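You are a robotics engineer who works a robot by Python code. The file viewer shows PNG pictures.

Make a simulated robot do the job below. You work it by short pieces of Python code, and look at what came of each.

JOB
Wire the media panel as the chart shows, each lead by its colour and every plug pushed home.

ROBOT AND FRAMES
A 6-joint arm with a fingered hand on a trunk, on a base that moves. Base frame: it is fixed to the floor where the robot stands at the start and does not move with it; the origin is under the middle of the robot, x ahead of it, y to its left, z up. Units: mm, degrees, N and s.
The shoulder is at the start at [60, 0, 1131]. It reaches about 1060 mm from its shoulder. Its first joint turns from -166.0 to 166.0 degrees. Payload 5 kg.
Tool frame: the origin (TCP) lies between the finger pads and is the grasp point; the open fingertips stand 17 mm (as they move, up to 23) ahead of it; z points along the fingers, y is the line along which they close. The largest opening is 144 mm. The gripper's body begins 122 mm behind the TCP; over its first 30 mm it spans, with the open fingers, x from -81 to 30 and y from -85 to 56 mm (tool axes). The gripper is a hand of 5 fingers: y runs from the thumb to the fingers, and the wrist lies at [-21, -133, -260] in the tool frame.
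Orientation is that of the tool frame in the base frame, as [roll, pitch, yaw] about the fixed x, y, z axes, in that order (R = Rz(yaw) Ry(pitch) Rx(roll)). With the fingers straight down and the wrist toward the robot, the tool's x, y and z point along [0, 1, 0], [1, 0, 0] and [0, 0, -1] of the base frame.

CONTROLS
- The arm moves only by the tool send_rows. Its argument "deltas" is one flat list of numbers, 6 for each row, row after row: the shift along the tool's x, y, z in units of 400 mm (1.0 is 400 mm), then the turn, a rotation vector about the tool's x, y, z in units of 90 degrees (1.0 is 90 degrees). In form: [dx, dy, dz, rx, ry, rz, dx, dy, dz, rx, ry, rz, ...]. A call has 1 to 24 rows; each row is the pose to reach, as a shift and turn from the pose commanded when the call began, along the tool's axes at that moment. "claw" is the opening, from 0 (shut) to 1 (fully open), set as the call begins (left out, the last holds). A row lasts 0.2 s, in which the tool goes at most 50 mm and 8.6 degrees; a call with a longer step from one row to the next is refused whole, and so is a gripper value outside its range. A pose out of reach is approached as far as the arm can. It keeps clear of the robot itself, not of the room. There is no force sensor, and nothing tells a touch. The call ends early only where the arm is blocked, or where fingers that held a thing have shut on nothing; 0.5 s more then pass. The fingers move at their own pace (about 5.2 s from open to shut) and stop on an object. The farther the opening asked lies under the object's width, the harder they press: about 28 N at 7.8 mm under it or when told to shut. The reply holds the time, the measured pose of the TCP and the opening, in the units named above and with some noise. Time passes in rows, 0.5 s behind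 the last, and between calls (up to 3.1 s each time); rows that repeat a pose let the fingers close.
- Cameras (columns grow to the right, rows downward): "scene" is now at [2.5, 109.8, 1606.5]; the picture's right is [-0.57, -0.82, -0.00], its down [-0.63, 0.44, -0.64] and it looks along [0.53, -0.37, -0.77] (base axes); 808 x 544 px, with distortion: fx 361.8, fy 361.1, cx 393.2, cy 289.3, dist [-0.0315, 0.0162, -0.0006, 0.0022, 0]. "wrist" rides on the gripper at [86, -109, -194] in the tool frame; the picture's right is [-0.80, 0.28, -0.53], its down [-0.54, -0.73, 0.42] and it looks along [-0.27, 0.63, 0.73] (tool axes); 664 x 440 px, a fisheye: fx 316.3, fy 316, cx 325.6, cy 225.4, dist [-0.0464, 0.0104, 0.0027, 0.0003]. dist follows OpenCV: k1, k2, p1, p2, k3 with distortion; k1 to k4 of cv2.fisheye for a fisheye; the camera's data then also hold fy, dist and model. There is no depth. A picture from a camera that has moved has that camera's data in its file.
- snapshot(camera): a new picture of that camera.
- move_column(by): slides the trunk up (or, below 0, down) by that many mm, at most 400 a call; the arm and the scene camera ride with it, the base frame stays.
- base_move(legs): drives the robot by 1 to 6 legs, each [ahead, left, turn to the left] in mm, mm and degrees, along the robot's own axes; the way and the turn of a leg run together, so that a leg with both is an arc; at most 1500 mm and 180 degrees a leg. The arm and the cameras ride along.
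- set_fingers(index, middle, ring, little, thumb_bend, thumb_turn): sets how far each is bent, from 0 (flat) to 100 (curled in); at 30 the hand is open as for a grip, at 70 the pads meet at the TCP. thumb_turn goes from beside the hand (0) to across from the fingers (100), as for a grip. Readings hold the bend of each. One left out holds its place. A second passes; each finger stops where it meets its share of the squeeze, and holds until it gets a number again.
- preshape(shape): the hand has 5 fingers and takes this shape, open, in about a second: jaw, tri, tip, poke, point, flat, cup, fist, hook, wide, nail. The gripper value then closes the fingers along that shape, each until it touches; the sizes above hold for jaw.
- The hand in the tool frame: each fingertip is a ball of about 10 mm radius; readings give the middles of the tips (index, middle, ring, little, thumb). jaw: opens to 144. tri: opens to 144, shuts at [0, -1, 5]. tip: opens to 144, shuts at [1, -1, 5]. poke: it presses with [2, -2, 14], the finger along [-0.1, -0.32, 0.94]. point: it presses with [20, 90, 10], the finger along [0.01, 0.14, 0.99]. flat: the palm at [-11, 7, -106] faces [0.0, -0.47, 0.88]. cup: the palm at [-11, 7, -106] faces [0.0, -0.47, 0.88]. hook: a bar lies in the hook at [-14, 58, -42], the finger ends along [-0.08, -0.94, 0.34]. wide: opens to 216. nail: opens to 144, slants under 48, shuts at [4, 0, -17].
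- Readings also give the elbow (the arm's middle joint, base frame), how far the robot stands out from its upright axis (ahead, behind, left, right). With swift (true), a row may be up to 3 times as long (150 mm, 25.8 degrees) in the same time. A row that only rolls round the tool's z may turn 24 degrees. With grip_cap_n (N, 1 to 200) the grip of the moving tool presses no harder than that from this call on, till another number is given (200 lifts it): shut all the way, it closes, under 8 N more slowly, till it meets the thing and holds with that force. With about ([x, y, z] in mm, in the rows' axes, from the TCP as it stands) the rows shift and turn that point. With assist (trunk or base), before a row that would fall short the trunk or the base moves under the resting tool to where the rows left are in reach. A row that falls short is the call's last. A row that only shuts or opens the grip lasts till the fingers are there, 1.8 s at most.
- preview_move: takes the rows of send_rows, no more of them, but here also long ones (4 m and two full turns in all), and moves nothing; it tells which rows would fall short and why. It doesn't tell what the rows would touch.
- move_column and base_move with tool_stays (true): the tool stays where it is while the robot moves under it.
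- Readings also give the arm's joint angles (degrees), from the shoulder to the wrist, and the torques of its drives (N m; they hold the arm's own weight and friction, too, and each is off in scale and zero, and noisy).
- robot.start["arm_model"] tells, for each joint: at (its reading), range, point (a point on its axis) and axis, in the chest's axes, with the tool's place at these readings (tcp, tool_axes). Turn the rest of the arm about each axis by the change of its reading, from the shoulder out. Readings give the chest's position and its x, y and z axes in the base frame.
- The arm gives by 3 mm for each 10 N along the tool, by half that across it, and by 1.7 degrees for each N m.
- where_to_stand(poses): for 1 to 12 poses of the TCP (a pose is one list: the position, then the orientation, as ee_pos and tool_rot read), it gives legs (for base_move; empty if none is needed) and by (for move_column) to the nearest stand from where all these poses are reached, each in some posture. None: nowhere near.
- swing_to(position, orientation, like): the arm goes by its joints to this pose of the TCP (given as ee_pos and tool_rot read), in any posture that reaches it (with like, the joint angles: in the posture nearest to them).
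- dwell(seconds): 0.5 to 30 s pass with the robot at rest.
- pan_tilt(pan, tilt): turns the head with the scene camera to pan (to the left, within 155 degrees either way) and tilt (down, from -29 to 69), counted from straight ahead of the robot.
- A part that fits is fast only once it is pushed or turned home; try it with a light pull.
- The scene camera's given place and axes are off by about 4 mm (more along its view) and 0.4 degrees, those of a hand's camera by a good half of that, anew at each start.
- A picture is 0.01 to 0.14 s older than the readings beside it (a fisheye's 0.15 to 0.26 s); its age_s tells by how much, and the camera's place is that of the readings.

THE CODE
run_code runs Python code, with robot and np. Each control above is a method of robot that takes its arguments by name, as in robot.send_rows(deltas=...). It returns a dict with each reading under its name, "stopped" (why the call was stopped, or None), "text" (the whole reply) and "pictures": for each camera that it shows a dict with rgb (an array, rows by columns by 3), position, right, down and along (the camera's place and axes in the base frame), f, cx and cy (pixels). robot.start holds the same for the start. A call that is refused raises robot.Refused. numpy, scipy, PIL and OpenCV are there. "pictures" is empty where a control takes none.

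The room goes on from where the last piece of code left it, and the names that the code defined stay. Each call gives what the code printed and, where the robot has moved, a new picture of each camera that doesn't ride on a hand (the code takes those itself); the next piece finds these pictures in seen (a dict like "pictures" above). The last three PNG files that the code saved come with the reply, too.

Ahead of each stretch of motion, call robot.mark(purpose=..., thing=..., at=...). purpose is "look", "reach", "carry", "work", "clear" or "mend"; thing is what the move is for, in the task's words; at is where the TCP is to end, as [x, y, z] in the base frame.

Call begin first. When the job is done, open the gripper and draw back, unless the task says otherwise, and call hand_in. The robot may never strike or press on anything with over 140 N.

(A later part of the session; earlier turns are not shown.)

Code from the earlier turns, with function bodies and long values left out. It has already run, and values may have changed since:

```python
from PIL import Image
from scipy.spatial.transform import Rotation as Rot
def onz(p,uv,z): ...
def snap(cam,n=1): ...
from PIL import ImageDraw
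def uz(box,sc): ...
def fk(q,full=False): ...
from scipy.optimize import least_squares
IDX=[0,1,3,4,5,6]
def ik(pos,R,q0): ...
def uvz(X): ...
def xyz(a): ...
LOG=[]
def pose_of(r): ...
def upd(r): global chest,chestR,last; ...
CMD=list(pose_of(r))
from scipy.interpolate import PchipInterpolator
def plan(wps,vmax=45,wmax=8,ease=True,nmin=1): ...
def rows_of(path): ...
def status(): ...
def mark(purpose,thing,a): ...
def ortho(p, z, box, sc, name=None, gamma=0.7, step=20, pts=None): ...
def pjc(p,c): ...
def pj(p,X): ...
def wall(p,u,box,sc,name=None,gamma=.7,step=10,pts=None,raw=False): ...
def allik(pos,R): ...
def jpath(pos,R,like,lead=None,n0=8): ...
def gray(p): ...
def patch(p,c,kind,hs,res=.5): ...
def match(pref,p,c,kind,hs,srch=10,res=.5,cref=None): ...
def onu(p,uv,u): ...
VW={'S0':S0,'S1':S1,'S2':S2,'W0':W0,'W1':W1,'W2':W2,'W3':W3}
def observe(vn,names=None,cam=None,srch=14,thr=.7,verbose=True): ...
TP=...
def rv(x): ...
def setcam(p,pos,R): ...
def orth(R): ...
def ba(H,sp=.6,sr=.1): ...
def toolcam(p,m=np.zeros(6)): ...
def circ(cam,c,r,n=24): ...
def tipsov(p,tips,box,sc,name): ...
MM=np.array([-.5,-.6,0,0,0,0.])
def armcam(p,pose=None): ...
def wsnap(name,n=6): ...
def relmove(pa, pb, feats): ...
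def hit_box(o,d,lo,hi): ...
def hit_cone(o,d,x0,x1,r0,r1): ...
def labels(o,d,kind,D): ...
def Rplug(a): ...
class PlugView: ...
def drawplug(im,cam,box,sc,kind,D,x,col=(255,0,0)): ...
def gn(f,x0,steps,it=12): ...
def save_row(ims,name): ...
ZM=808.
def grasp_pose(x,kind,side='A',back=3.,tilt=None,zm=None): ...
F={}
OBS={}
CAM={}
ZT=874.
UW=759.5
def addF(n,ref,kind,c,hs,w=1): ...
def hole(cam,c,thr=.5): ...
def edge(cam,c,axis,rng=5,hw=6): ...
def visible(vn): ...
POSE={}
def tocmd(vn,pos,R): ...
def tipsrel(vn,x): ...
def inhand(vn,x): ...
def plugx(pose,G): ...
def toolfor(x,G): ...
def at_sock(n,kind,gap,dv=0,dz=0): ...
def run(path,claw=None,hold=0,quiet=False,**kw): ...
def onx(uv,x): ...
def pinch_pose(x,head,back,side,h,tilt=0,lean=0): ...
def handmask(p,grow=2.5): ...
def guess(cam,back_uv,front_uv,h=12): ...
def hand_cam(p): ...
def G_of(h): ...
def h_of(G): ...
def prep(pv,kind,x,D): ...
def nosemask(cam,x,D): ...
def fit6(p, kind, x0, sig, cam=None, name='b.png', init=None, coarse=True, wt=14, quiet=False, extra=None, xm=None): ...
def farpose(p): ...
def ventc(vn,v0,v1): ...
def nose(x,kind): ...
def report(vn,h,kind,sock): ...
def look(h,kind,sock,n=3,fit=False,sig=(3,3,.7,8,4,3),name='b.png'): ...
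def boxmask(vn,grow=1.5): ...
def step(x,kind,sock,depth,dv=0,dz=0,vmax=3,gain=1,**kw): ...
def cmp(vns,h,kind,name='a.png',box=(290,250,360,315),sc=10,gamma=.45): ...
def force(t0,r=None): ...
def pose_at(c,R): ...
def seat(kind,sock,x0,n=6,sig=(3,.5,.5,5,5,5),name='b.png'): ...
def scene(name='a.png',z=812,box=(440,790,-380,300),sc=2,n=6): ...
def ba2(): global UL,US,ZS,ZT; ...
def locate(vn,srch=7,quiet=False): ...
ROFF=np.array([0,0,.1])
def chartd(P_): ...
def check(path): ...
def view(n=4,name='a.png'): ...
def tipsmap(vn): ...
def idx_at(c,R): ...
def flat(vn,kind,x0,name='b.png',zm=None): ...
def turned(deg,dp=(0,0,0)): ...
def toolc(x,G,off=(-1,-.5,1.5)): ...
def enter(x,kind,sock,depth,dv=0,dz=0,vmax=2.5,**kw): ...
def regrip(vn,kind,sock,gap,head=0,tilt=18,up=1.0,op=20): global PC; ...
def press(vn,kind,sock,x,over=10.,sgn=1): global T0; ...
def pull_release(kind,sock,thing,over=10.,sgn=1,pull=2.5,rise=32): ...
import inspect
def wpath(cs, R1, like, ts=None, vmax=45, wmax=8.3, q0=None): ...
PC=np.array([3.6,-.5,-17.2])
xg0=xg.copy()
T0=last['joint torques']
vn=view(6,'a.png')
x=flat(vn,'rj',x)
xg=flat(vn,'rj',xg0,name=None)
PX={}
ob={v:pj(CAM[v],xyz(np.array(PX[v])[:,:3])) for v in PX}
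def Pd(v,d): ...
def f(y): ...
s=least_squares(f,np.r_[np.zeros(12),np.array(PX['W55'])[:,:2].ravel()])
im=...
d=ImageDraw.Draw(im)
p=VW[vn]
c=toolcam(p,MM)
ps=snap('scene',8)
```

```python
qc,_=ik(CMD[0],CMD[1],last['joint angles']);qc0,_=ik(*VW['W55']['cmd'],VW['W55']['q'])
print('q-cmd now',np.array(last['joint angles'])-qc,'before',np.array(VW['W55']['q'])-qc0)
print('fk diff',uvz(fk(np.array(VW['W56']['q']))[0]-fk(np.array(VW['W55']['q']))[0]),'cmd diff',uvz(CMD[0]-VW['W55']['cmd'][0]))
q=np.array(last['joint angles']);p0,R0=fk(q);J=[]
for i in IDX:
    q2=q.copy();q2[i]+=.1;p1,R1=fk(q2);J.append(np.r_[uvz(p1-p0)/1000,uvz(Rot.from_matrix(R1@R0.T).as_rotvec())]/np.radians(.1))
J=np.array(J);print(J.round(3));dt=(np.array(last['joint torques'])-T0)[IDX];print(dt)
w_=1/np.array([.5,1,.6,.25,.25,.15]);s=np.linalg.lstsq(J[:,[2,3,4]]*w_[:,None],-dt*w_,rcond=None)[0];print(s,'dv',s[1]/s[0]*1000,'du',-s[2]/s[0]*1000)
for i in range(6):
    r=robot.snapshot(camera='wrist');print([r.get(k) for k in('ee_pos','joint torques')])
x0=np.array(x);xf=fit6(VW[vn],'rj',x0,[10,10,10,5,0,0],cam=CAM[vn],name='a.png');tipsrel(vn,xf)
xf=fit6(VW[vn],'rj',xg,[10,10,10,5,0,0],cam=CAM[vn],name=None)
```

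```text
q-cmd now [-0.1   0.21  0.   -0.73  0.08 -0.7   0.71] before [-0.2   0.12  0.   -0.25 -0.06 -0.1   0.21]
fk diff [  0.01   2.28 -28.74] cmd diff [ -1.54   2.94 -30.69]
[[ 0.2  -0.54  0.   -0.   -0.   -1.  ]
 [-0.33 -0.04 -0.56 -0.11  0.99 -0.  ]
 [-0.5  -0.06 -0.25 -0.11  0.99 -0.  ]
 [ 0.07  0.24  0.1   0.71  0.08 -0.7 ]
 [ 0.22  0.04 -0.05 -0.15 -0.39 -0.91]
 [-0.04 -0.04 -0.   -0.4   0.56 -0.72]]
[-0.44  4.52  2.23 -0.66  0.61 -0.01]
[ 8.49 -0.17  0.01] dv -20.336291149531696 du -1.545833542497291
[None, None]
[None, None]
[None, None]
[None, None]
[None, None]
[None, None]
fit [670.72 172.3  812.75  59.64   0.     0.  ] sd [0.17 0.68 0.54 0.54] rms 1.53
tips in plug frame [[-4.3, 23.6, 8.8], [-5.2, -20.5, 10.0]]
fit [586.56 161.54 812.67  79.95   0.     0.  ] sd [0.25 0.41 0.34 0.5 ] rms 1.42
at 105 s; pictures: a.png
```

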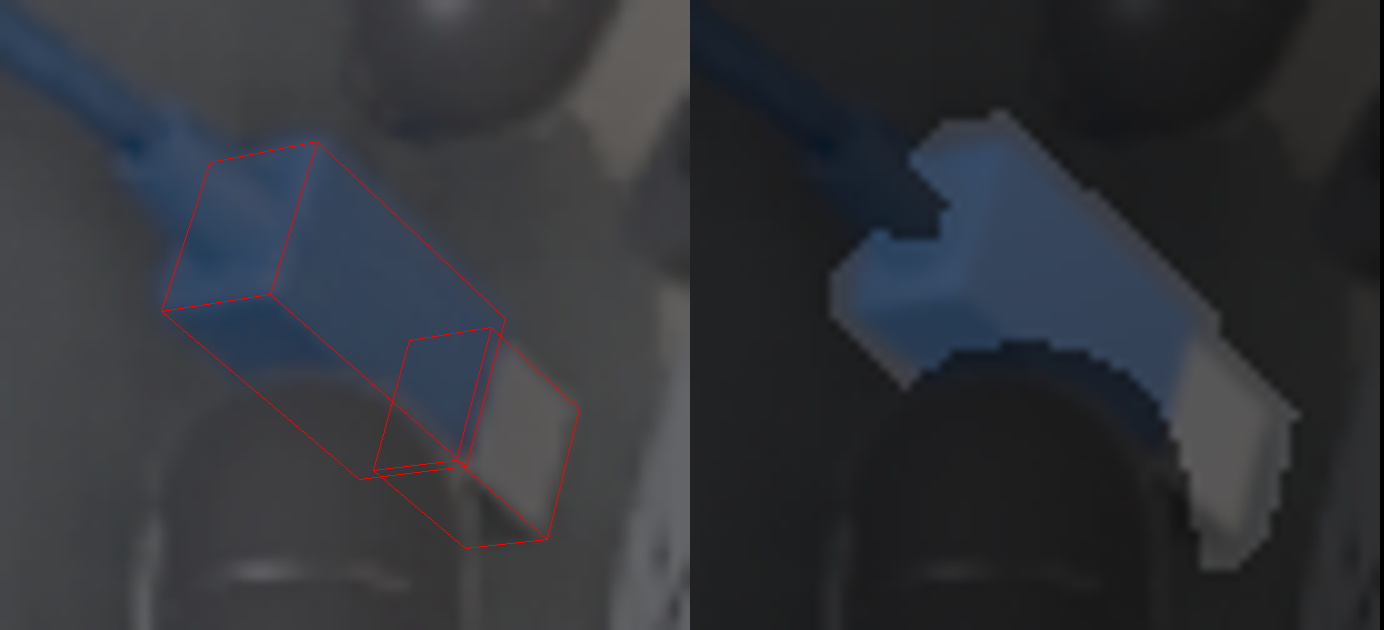

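```python
vn=view(6,'a.png');x=flat(vn,'rj',x)
for L_ in LOG[-30:]:
    r=L_[2];print(r['time'],uvz(L_[0]).round(1),uvz(np.array(r['ee_pos'])-L_[0]).round(1),r['joint torques'])
```

```text
W57 cam-implied TCP - cmd [1.2 0.1 1.6] rot [ 0.01 -0.14  0.38]
W57 map pos [671.28 176.85 806.43] -cmd [ 1.19 -0.69  7.01] -read [-0.99 -0.5   3.23  0.01 -0.28  0.66] sd [0.42 1.25 0.74] n 2 med 0.05 []
fit [670.75 171.9  813.    59.58   0.     0.  ] sd [0.15 0.22 0.55] rms 1.52
tips in plug frame [[-4.0, 23.8, 8.6], [-4.9, -20.3, 9.7]]
57.9 [ 727.7 -316.8  823.7] [ 0.8  1.8 -1.7] [-2.44, -31.68, -0.27, -15.22, -1.41, 0.45, -0.14]
58.9 [ 737.7 -316.8  823.7] [-8.7 -1.7 -0.4] [-8.11, -35.96, 0.24, -24.94, -2.65, -3.01, 0.31]
59.8 [ 725.4 -316.8  823.7] [1.6 1.  0.4] [-2.83, -30.75, 0.06, -13.54, -1.16, 0.77, -0.24]
61.5 [ 721.4 -316.8  848.7] [ 2.5  1.6 -1. ] [-1.68, -30.6, 0.35, -13.5, -1.41, 0.84, -0.1]
64.8 [705.1  11.8 820.5] [ 0.3  3.3 -1.7] [-0.99, -29.11, 0.34, -12.63, -1.54, 0.92, -0.03]
67.3 [646.6  36.8 803.5] [-0.  -0.5 -0.8] [-1.87, -23.07, 0.24, -10.13, -0.82, 1.51, -0.14]
69.2 [706.5  86.8 817.6] [ 2.   2.5 -2.1] [-0.64, -30.29, -0.24, -12.83, -1.61, 0.98, -0.08]
71.5 [661.6  98.7 804.1] [ 1.8  1.5 -1. ] [-0.76, -26.37, 0.15, -11.99, -1.1, 1.25, -0.13]
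72.9 [678.2 108.8 801.3] [ 0.6 -0.1 -0.2] [-1.39, -27.22, -0.26, -12.06, -0.8, 1.48, -0.14]
73.5 [678.4 108.8 799. ] [-0.   2.4  1. ] [-0.86, -24.63, 0.28, -10.24, -0.77, 1.07, -0.12]
75.0 [678.4 108.8 799. ] [0.1 2.4 0.8] [-1.24, -24.62, 0.03, -10.48, -0.79, 1.29, -0.15]
76.2 [678.4 108.8 831. ] [ 0.3  1.2 -0.6] [-1.17, -25.77, 0.27, -13.61, -0.95, 1.24, -0.08]
80.2 [ 713.2 -138.9  826.1] [ 2.3  1.6 -0.4] [-1.55, -32.79, 0.13, -13.1, -1.89, 0.9, -0.04]
81.2 [ 727.6 -138.9  825.9] [ 1.9  1.3 -0.1] [-0.91, -33.02, 0.08, -13.89, -1.84, 0.8, -0.04]
82.0 [ 732.4 -138.9  824.7] [-0.4  1.6 -0.9] [-1.61, -34.14, 0.36, -14.38, -2.06, 0.22, 0.06]
82.7 [ 734.9 -138.6  825.6] [0.4 0.8 0. ] [-2.12, -34.82, 0.05, -17.2, -2.43, -0.83, 0.19]
83.4 [ 730.4 -138.   826.4] [ 1.9  0.8 -1.4] [-0.76, -32.86, -0.25, -14.08, -1.73, 0.92, -0.12]
84.0 [ 728.4 -137.   826.4] [ 2.1 -0.  -0.3] [-0.98, -33.51, 0.35, -13.82, -1.87, 0.7, -0.01]
84.8 [ 735.4 -137.4  826.4] [-0.8  0.4 -1.2] [-1.51, -34.85, 0.44, -16.38, -2.42, -0.65, 0.13]
86.0 [ 739.9 -137.1  826.4] [-0.6  1.8 -0.3] [-1.41, -34.1, 0.44, -17.6, -2.53, -0.9, 0.09]
86.6 [ 741.9 -137.2  826.4] [-3.2  0.8 -0.7] [-1.88, -35.32, 0.06, -18.04, -2.72, -1.42, 0.27]
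88.4 [ 724.8 -136.7  823.7] [ 1.5  0.8 -1.2] [-1.34, -29.94, 0.26, -12.01, -1.29, 1.41, -0.22]
89.3 [ 722.5 -136.1  824. ] [ 1.3  0.9 -1.1] [-1.74, -28.53, 0.6, -12.89, -1.5, 1.34, -0.1]
90.9 [ 736.9 -134.5  824. ] [-8.1 -3.2 -1.8] [-5.59, -33.69, 0.03, -23.05, -3.86, -2.95, 0.29]
91.8 [ 724.4 -136.1  824. ] [ 2.1  0.1 -1.9] [-2.63, -28.55, 0.33, -11.92, -1.17, 0.99, -0.31]
93.6 [ 720.4 -136.1  856. ] [ 0.6  0.7 -0.1] [-1.48, -28.32, 0.01, -12.54, -1.48, 1.26, -0.14]
95.8 [ 667.4 -248.5  887.7] [1.9 1.7 0.1] [-1.27, -33.3, 0.08, -13.79, -1.73, 0.99, -0.09]
100.6 [668.4   7.9 892.8] [ 1.   2.6 -2.7] [-0.96, -23.25, 0.21, -15.56, 0.31, -0.03, -0.1]
104.3 [671.6 174.6 830.1] [ 1.   0.5 -0. ] [-1.28, -34.57, 0.02, -13.13, 1.36, -0.64, -0.03]
105.2 [670.1 177.5 799.4] [ 2.2 -0.2  3.8] [-1.72, -30.05, -0.07, -10.9, 0.7, -0.03, -0.04]
at 105 s; pictures: a.png, b.png
```

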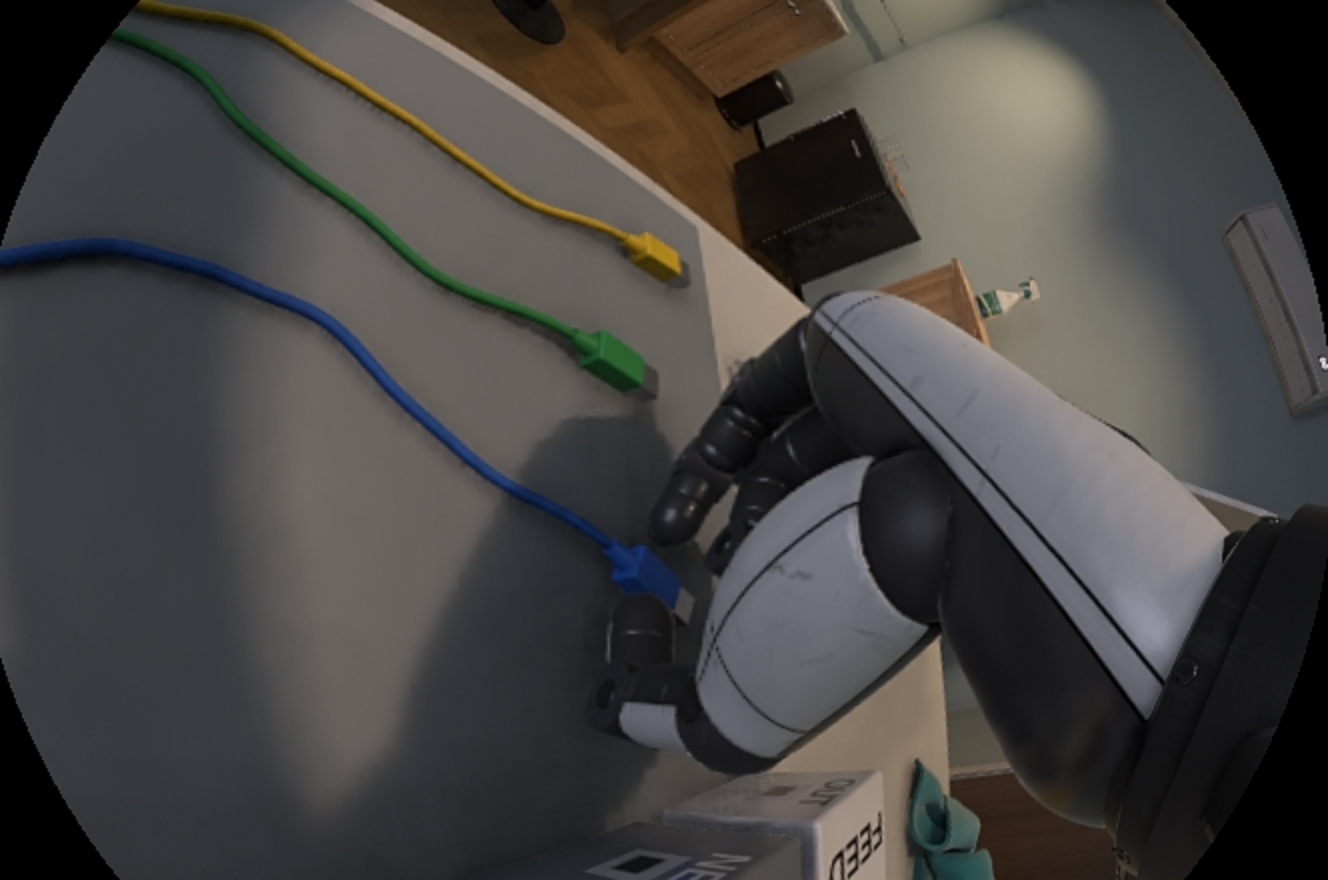

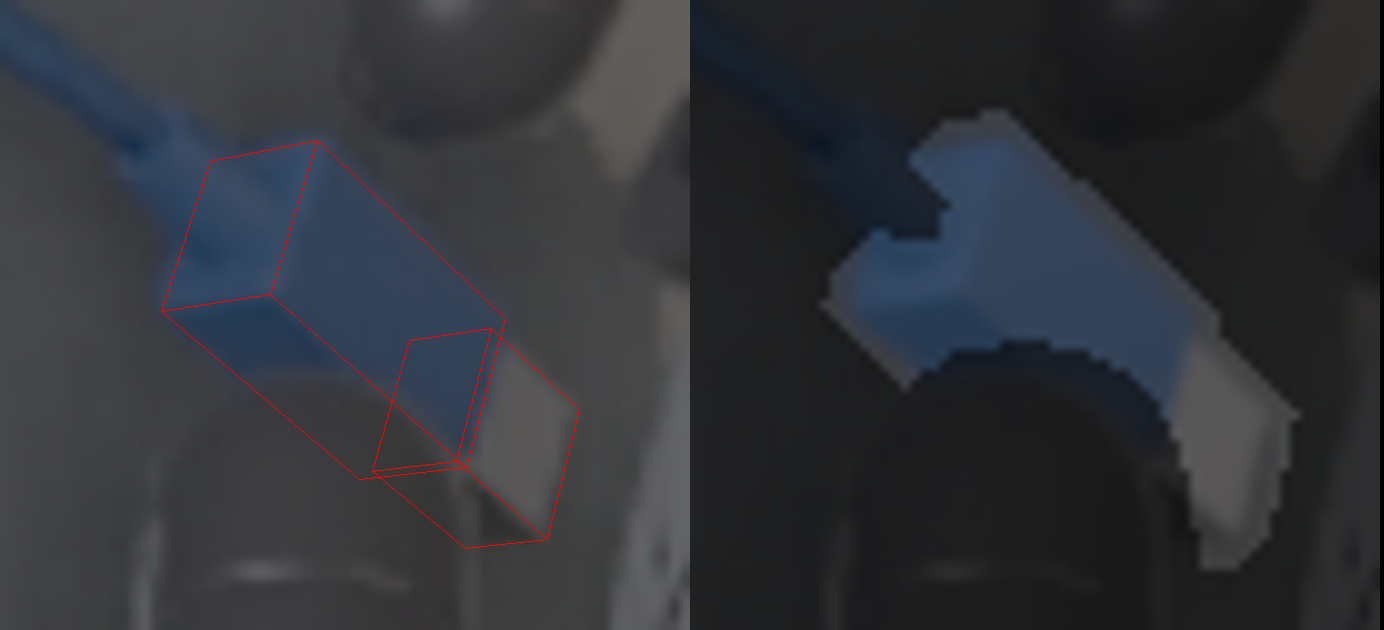

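```python
print({v:VW[v].get('age_s') for v in list(VW)[-8:]})
r=robot.dwell(seconds=.5);upd(r);status();print(force(T0))
vn=view(6,'a.png');x=flat(vn,'rj',x)
xf=fit6(VW[vn],'rj',x,[10,10,10,5,0,0],cam=CAM[vn],name=None);tipsrel(vn,xf)
```

```text
{'W50': 0.187, 'W51': 0.208, 'W52': 0.213, 'W53': 0.208, 'W54': 0.208, 'W55': 0.217, 'W56': 0.202, 'W57': 0.202}
t 105.7 uvz [672.2 177.3 800.3] err [ 2.1 -0.2  0.9] rot err [0.02 0.12 0.23] grip 22.6 tips [4.2, 18.6, -18.2] [3.1, -19.1, -20.5]
   q [-6.2, 54.4, 0.0, 79.6, -115.1, -88.7, 37.6] tq [-2.43, -30.48, 0.08, -10.17, 0.67, -0.59, -0.05]
[-1.96  1.22 -7.26]
W58 cam-implied TCP - cmd [3.9 0.  0.1] rot [-0.18 -0.14  0.29]
W58 map pos [672.78 176.39 801.74] -cmd [ 2.68 -1.15  2.33] -read [ 0.6  -0.93  1.44  0.   -0.26  0.6 ] sd [0.42 1.22 0.69] n 2 med 0.06 []
fit [670.99 171.73 813.    59.53   0.     0.  ] sd [0.15 0.23 0.62] rms 1.47
tips in plug frame [[-4.9, 18.9, 5.2], [-5.3, -18.9, 6.1]]
fit [671.02 171.36 813.29  59.5    0.     0.  ] sd [0.18 0.78 0.62 0.6 ] rms 1.48
tips in plug frame [[-4.6, 19.1, 4.9], [-4.9, -18.7, 5.9]]
at 106 s; pictures: scene, a.png, b.png
```

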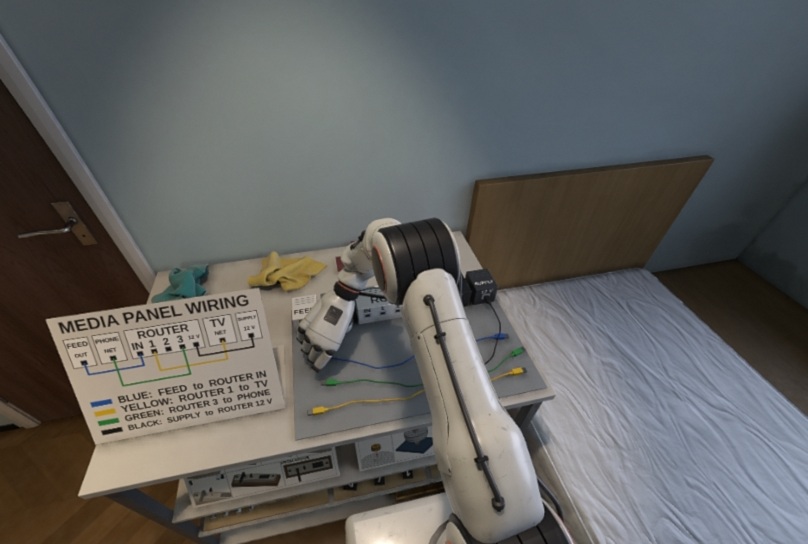

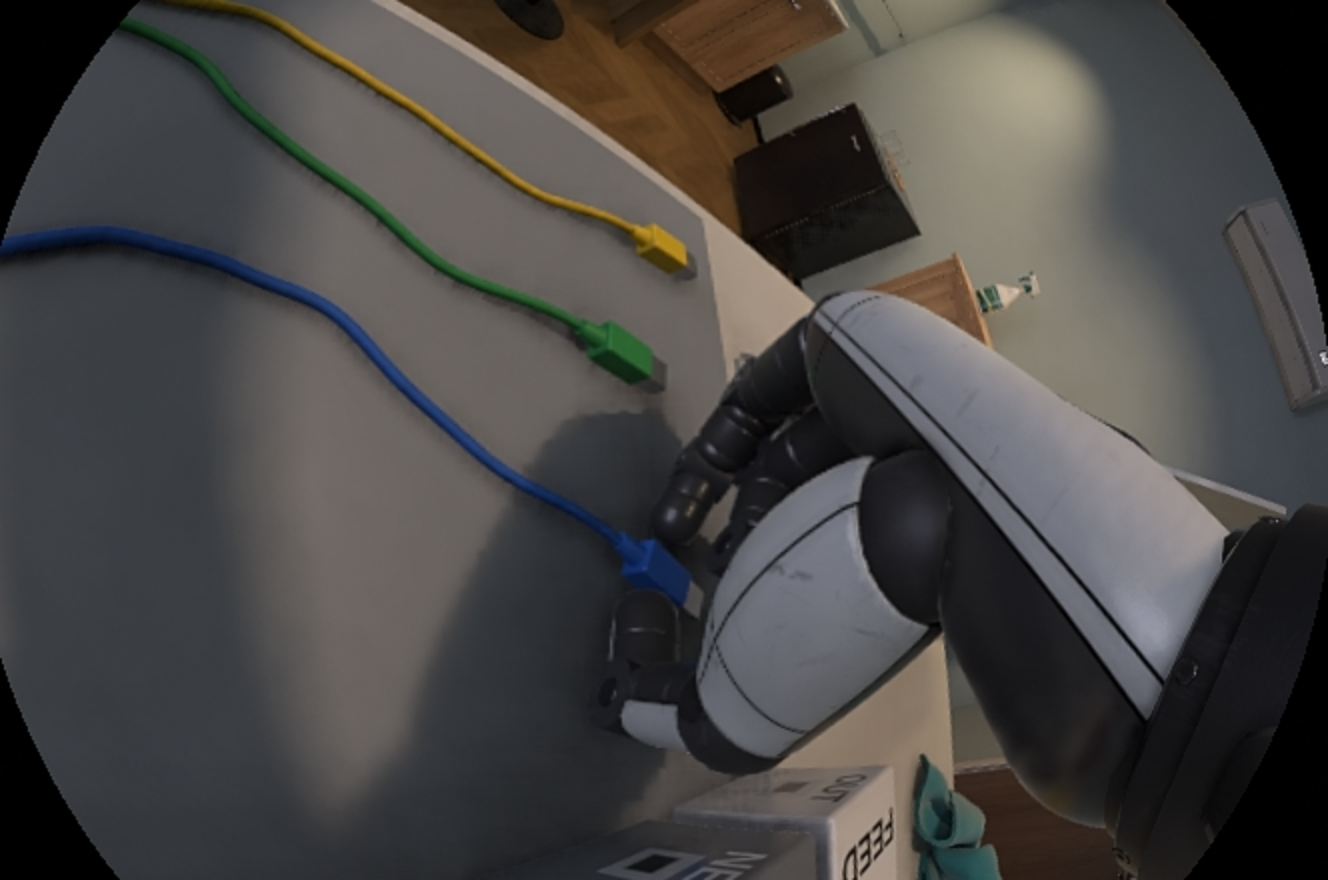

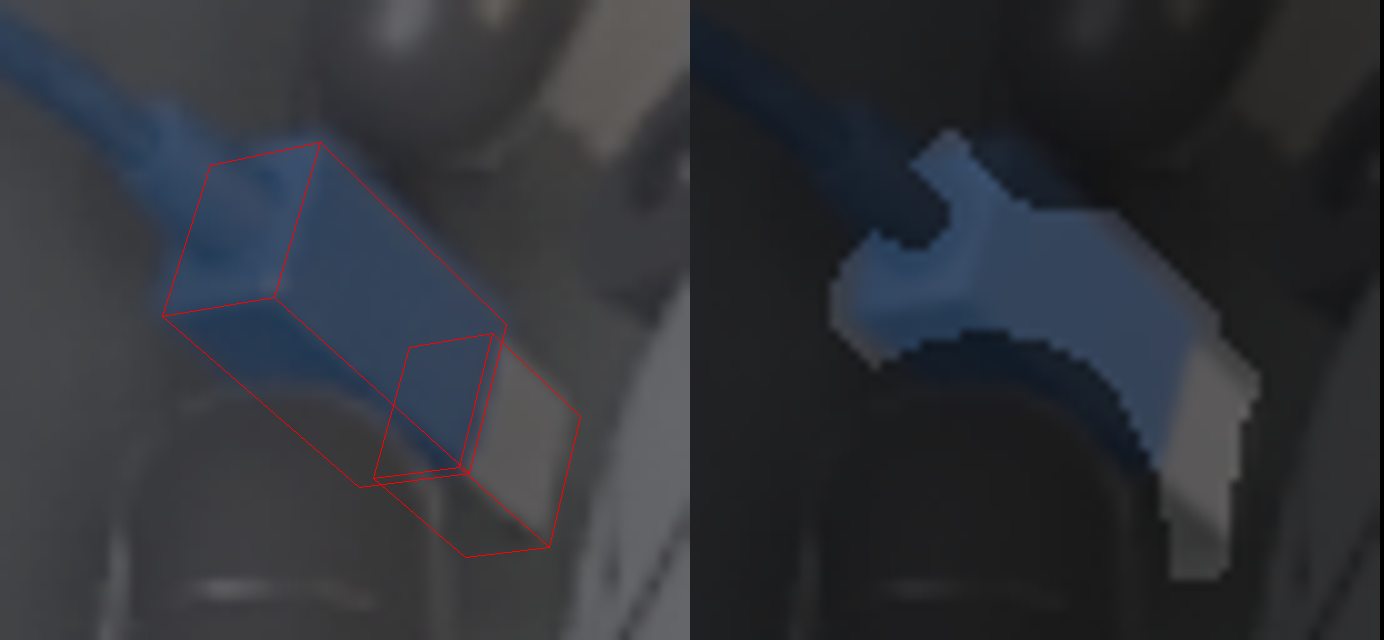

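```python
c0=uvz(CMD[0]+CMD[1]@PC);ax=Rplug([x[3],0,0])[:,0]
Rn=lambda d:CMD[1]@Rot.from_euler('y',d,degrees=True).as_matrix()
path=[pose_at(c0-1*ax+[0,0,3.5],Rn(5)),pose_at(c0-2.2*ax+[0,0,2.5],Rn(11)),pose_at(c0-2.2*ax+[0,0,0],Rn(12))]
run(path);print(force(T0))
run([(CMD[0],CMD[1])],claw=0,grip_cap_n=5,hold=1);print(force(T0))
vn=view(6,'a.png');x=flat(vn,'rj',x)
xf=fit6(VW[vn],'rj',x,[3,3,3,5,5,5],cam=CAM[vn],name='c.png');tipsrel(vn,xf)
```

```text
t 106.8 uvz [670.9 172.7 800.3] err [ 3.8 -0.1  2.5] rot err [-0.48 -0.09  0.18] grip 22.3 tips [4.2, 20.5, -17.1] [3.1, -21.1, -20.0]
   q [-9.7, 58.0, 0.0, 71.2, -120.6, -95.7, 54.9] tq [-1.46, -30.92, -0.04, -10.91, 0.59, -0.09, -0.19]
[ 0.25  0.1  -8.18]
t 108.5 uvz [670.1 174.7 799.7] err [3.  1.8 1.9] rot err [-0.35 -0.06  0.19] grip 13.2 tips [3.7, 15.9, -17.3] [3.6, -16.3, -19.3]
   q [-9.7, 58.0, 0.0, 71.2, -120.6, -95.7, 54.9] tq [-0.41, -31.03, -0.2, -11.55, 0.3, -0.21, -0.18]
[ 1.02 -1.45 -7.44]
W59 cam-implied TCP - cmd [3.2 2.1 1.3] rot [-0.28 -0.22  0.32]
W59 map pos [669.81 179.24 798.15] -cmd [2.66 6.36 0.32] -read [-0.31  4.54 -1.55  0.    0.35 -0.42] sd [0.36 1.3  0.89] n 2 med 0.07 []
fit [671.64 177.67 813.    59.57   0.     0.  ] sd [0.23 0.25 1.19] rms 1.79
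tips in plug frame [[-4.9, 17.7, 2.5], [-6.2, -14.5, 3.1]]
fit [671.43 177.92 812.88  60.49  -2.34   0.37] sd [0.33 0.97 0.98 1.6  1.43 2.34] rms 1.67
tips in plug frame [[-4.9, 17.5, 2.3], [-6.7, -14.7, 3.0]]
at 108 s; pictures: scene, a.png, b.png, c.png
```

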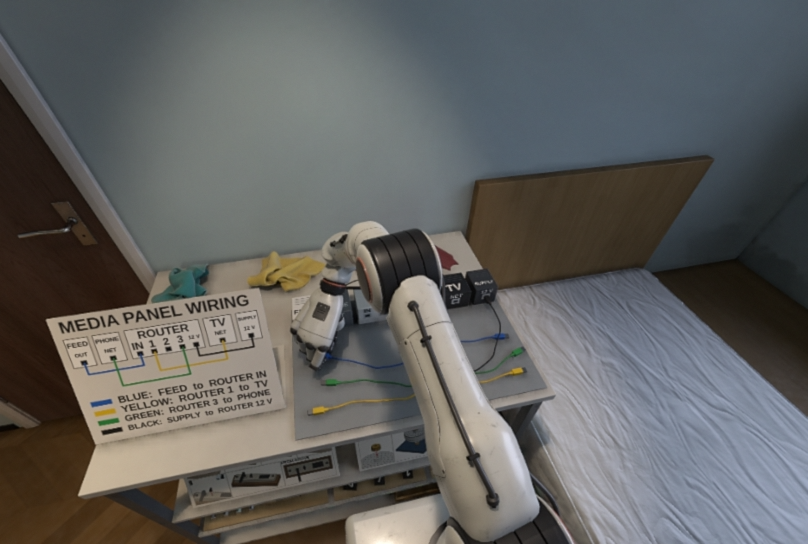

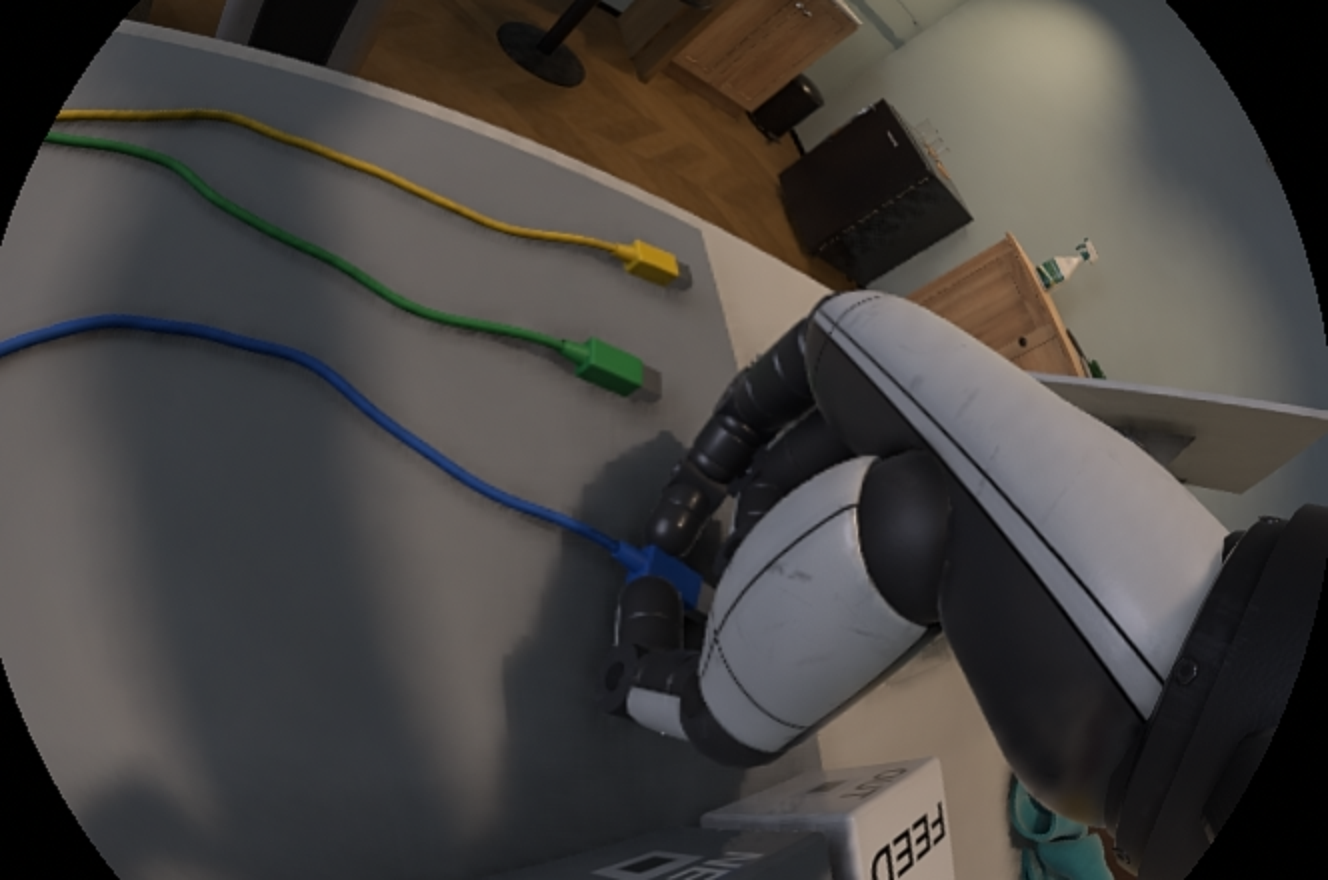

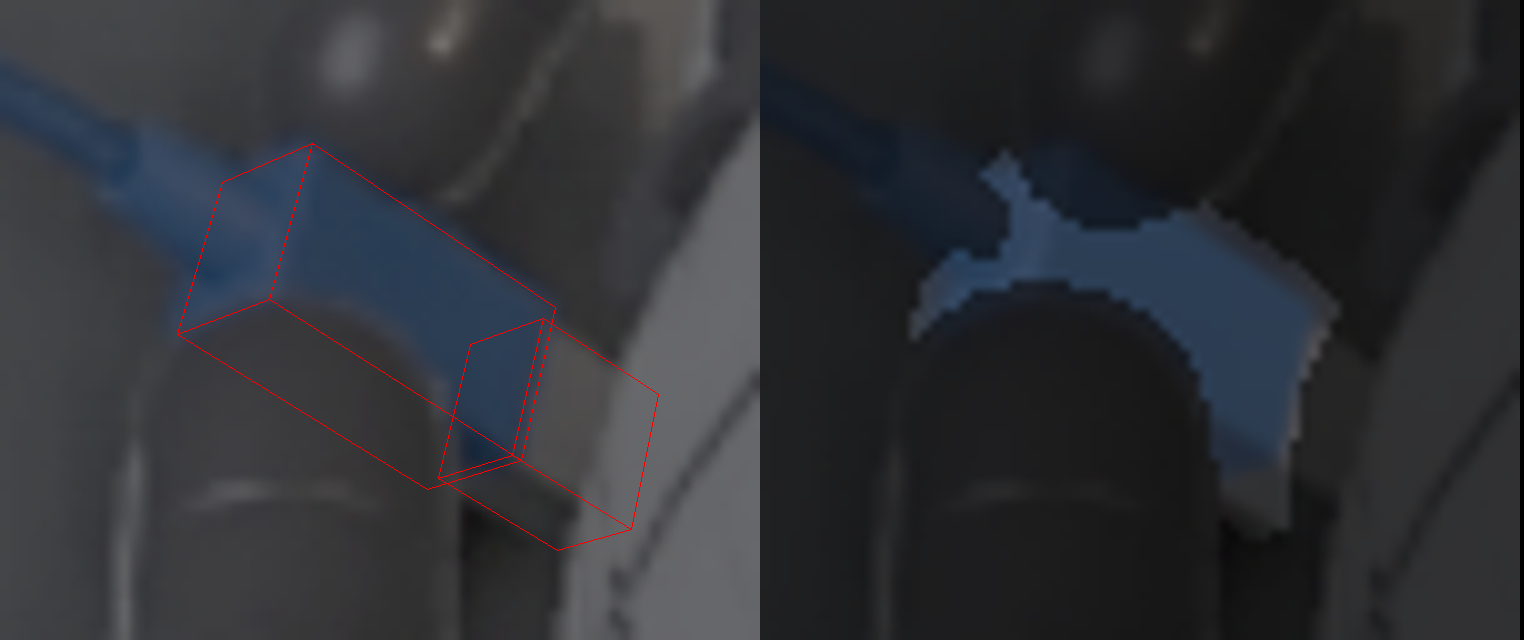

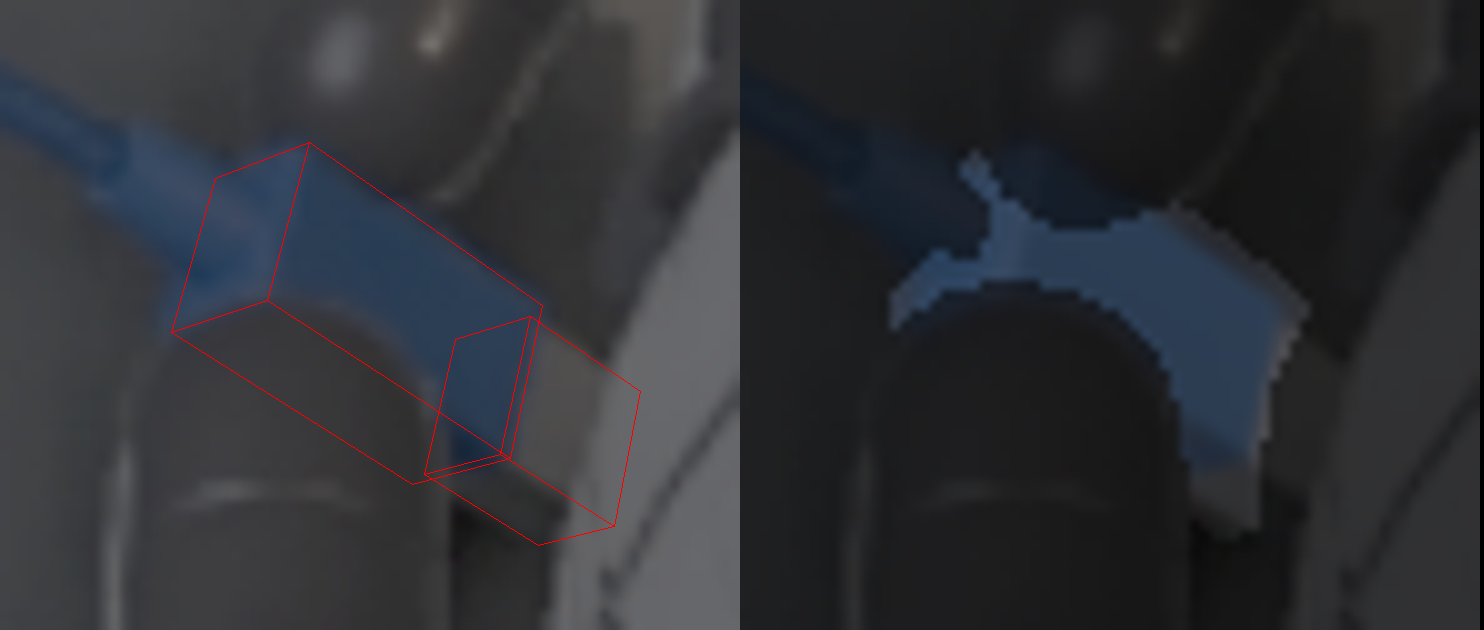

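```python
h0=h_of(inhand(vn,x));print(h0)
mark('carry','blue lead, left plug',toolc(at_sock('FEED','rj',0),G_of(h0))[0])
run([(CMD[0]+[0,0,z],CMD[1]) for z in(6,14,22,30,34)])
vn=view(8,'a.png');h=fit6(VW[vn],'rj',h0,[3,3,1,8,4,3]);cmp(['W59',vn],h,'rj',name='c.png')
```

```text
[  -1.56    1.71   14.87 -177.99   -7.41   -2.32]
t 109.8 uvz [669.2 174.5 830.5] err [ 2.1  1.6 -1.3] rot err [-0.19  0.19  0.13] grip 11.4 tips [4.4, 15.9, -16.4] [2.4, -17.9, -18.3]
   q [-9.6, 55.1, 0.0, 71.8, -119.3, -98.7, 57.4] tq [-0.98, -34.5, 0.33, -14.18, 1.37, -0.8, 0.0]
W60 cam-implied TCP - cmd [ 4.1  1.4 -2.5] rot [-0.23  0.06  0.31]
W60 map pos [668.82 172.39 828.04] -cmd [ 1.67 -0.48 -3.79] -read [-0.42 -2.1  -2.46 -0.01  0.02  0.4 ] sd [0.24 0.49 0.71] n 2 med 0.01 []
fit [  -1.01    2.54   14.63 -178.83   -8.47   -5.18] sd [0.42 0.48 0.76 0.94 1.16 1.66] rms 2.03
at 110 s; pictures: scene, a.png, b.png, c.png
```

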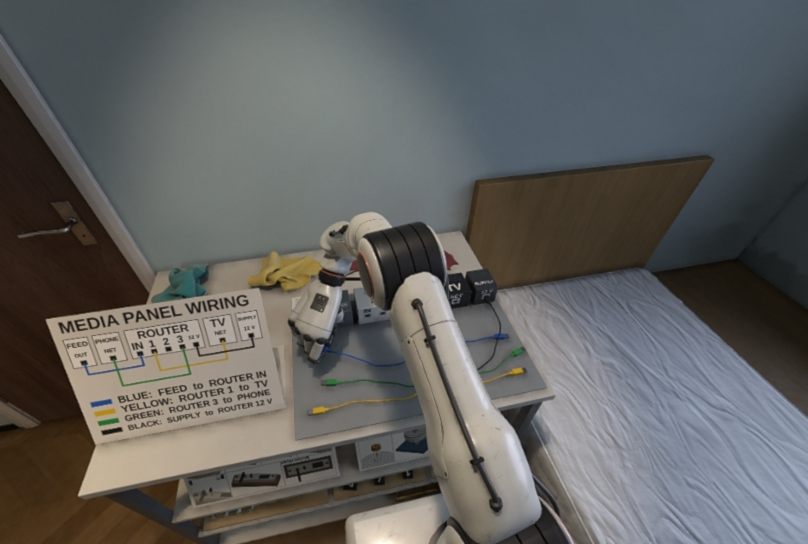

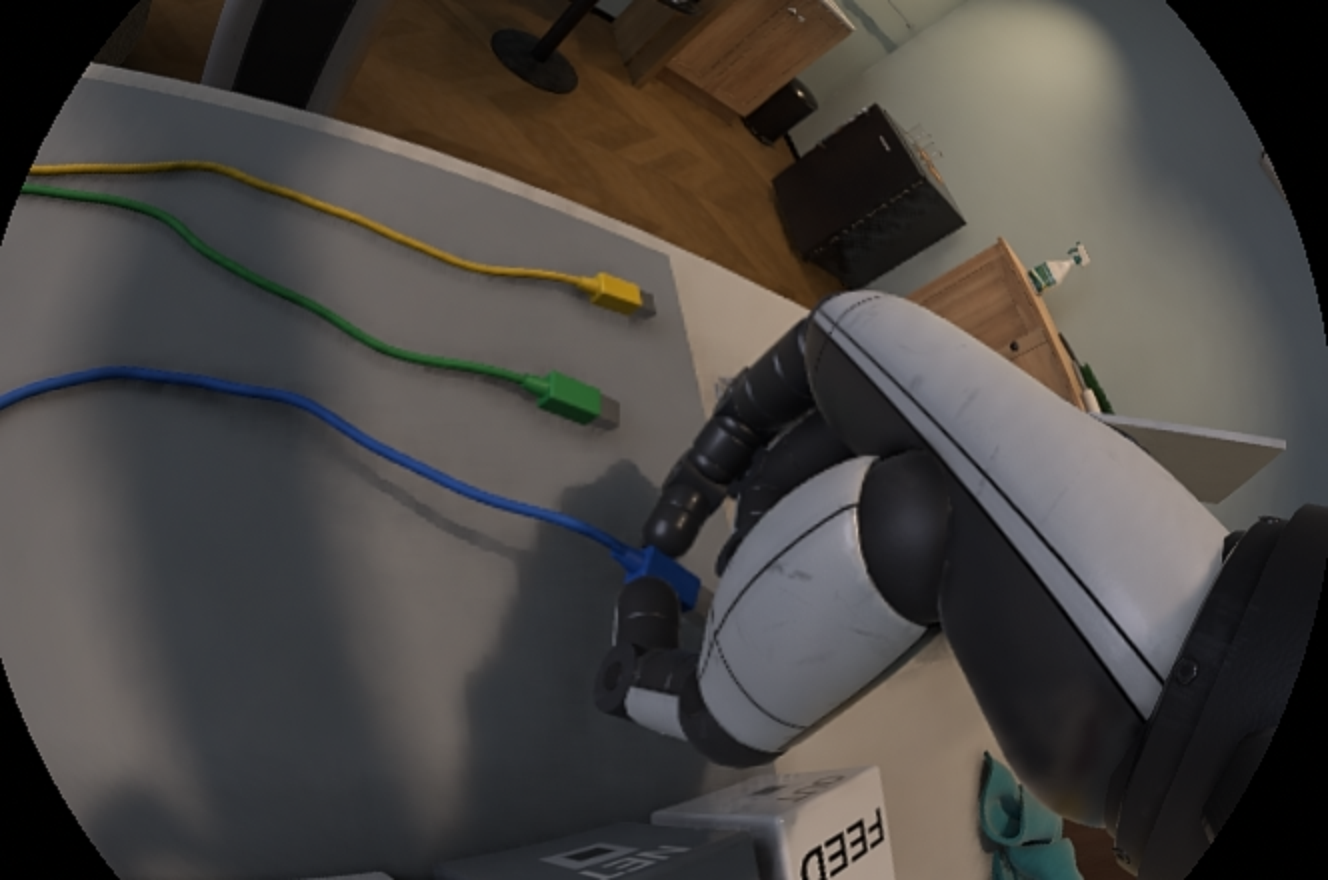

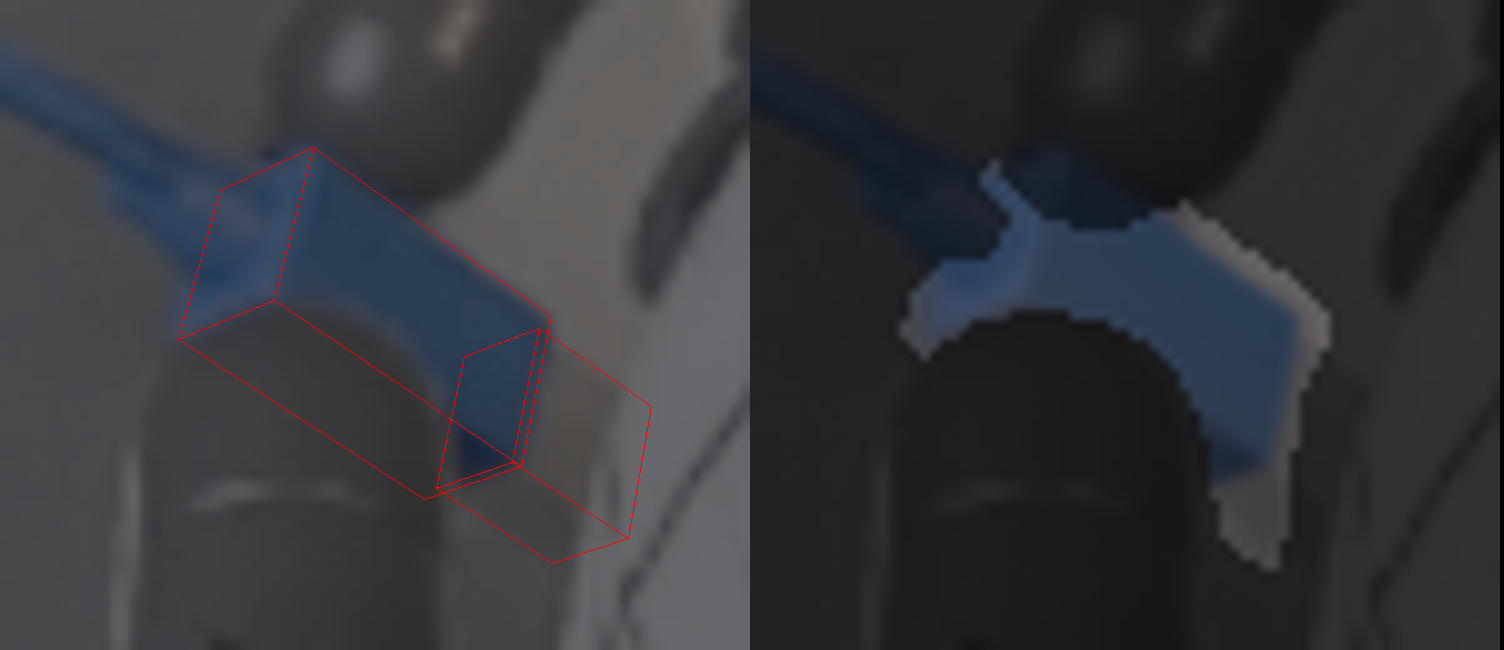

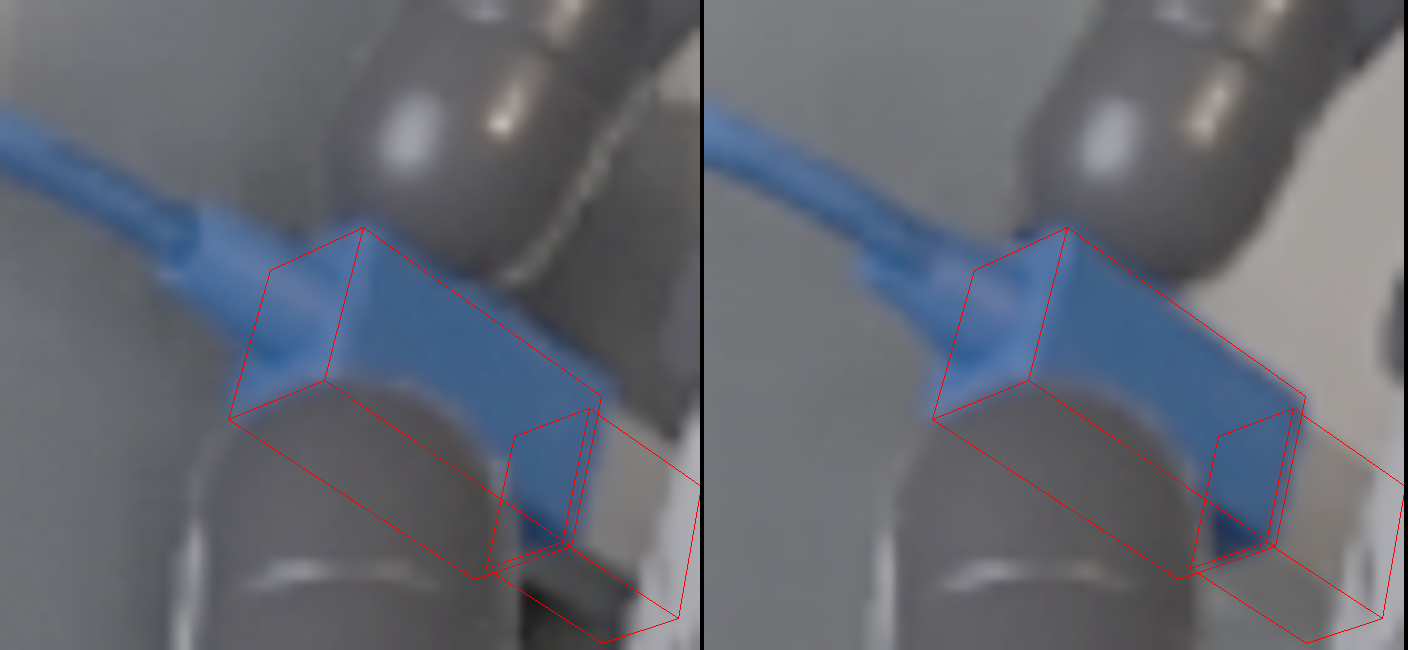

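```python
VH=vn;hB=h.copy()
def resamp(P,n):
    P=np.array(P,float);s=np.r_[0,np.cumsum(np.linalg.norm(np.diff(P,axis=0),axis=1))];Q=PchipInterpolator(s,P)(np.linspace(0,s[-1],200));s=np.r_[0,np.cumsum(np.linalg.norm(np.diff(Q,axis=0),axis=1))]
    return np.array([np.interp(np.linspace(0,s[-1],n),s,Q[:,k]) for k in range(3)]).T,s[-1]/(n-1)
def rodsim(X,l0,way,EI=2e5,mu=.7,mp=250,fixend=False,stepmm=12):
    # X: nodes, 0 = pinch, 1 = boot end ; way: list of (u,v,z,heading of nose)
    n=len(X);X=X.copy();w=np.full(n,l0);kb=np.full(n-2,EI/l0**3)
    if not fixend: w[-2:]+=mp/2;kb[-1]*=30
    D2=np.diff(np.eye(n),2,axis=0);Kb=np.kron(D2.T@(kb[:,None]*D2),np.eye(3));D1=np.diff(np.eye(n),axis=0);ks=600;kf=60;zf=ZM+2
    fr=np.arange(6,3*n-(6 if fixend else 0));out=[X.copy()];N=np.where(X[:,2]<zf+.5,w,0)
    d=X[0]-X[1];cur=np.r_[X[0],np.degrees(np.arctan2(d[1],d[0]))]
    for tgt in way:
        tgt=np.array(tgt,float);m=int(np.ceil(max(np.linalg.norm((tgt-cur)[:3])/stepmm,abs(tgt[3]-cur[3])/8,1)))
        for k in range(1,m+1):
            c=cur+(tgt-cur)*k/m;X0=X.copy();X[0]=c[:3];X[1]=c[:3]-l0*np.array([np.cos(np.radians(c[3])),np.sin(np.radians(c[3])),0])
            for it in range(40):
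                E=D1@X;l=np.linalg.norm(E,axis=1);T=E/l[:,None];Js=(D1[:,:,None]*T[:,None,:]).reshape(n-1,-1);ten=ks*(l-l0)
                g=(Kb@X.ravel()+Js.T@ten).reshape(n,3);H=Kb+ks*Js.T@Js+np.kron(D1.T@((np.maximum(ten,0)/l)[:,None]*D1),np.eye(3));dg=np.full((n,3),.05);g+=.05*(X-X0)
                g[:,2]+=w;pen=np.maximum(zf-X[:,2],0);g[:,2]-=kf*pen;dg[:,2]+=kf*(X[:,2]<zf+.3)
                pw=np.maximum(X[:,0]-757,0)*(X[:,2]<ZT);g[:,0]+=kf*pw;dg[:,0]+=kf*(pw>0)
                N=.7*N+.3*kf*pen;dx=(X-X0)[:,:2];cf=mu*N/np.sqrt((dx**2).sum(1)+.3**2);g[:,:2]+=cf[:,None]*dx;dg[:,:2]+=cf[:,None]
                st=-np.linalg.solve((H+np.diag(dg.ravel()))[np.ix_(fr,fr)],g.ravel()[fr]);st*=min(1,5/abs(st).max());X.ravel()[fr]+=st
                if abs(st).max()<.02: break
        cur=tgt;out.append(X.copy())
    return out
def plotrods(sets,name='a.png',marks=((585,161),(517,198))):
    ims=[]
    for S in sets:
        im=Image.new('RGB',(660,340),(200,200,200));d=ImageDraw.Draw(im);T=lambda p:(290-p[1],780-p[0])
        d.line([T((UW,250)),T((UW,-350))],fill=0);d.line([T(p) for p in[(759,-134),(640,-137),(560,-148),(542,-180),(568,-250),(635,-310),(759,-313)]],fill=0,width=2)
        for m in marks: d.rectangle([T((m[0]+33,m[1]+8)),T((m[0]-33,m[1]-18))],outline=(0,150,0))
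        for X,col in zip(S,[(0,0,255),(255,0,0),(160,0,160),(0,160,160),(200,120,0),(90,90,90)]*3): d.line([T(p) for p in X],fill=col,width=2)
        ims.append(np.array(im))
    if len(ims)%2: ims.append(ims[0]*0)
    Image.fromarray(np.vstack([np.hstack(ims[i:i+2]) for i in range(0,len(ims),2)])).save(name)
Xb,l0=resamp([(668,167,845),(659,151,845),(633,100,830),(603,45,812),(600,0,810),(605,-35,810),(640,-90,810),(646,-130,810),(636,-200,810),(633,-282,810),(631,-320,810)],28);print(l0)
import time;t0=time.time()
end=[(712,208,842,0),(740,208,842,0)]
ways=[[(680,165,1085,50),(700,240,1110,40),(720,190,950,20)]+end,
      [(680,165,1085,50),(700,240,1110,40),(790,200,950,20),(730,208,900,0)]+end,
      [(680,165,1085,60),(660,240,1110,60),(580,160,950,60),(640,160,860,60)]+end,
      [(680,160,1180,50),(700,60,900,30),(710,130,850,20)]+end,
      [(680,160,1180,60),(590,80,920,60),(690,150,850,50)]+end,
      [(680,160,1180,60),(720,160,900,60)]+end]
sets=[[rodsim(Xb,l0,w,EI=EI,mu=mu,mp=mp)[-1] for EI,mu,mp in((2e5,.7,250),(1e5,1,150),(2e5,.5,400))] for w in ways];print(time.time()-t0);plotrods(sets)
```

```text
19.315651539537974
3.4611330032348633
at 110 s; pictures: a.png
```

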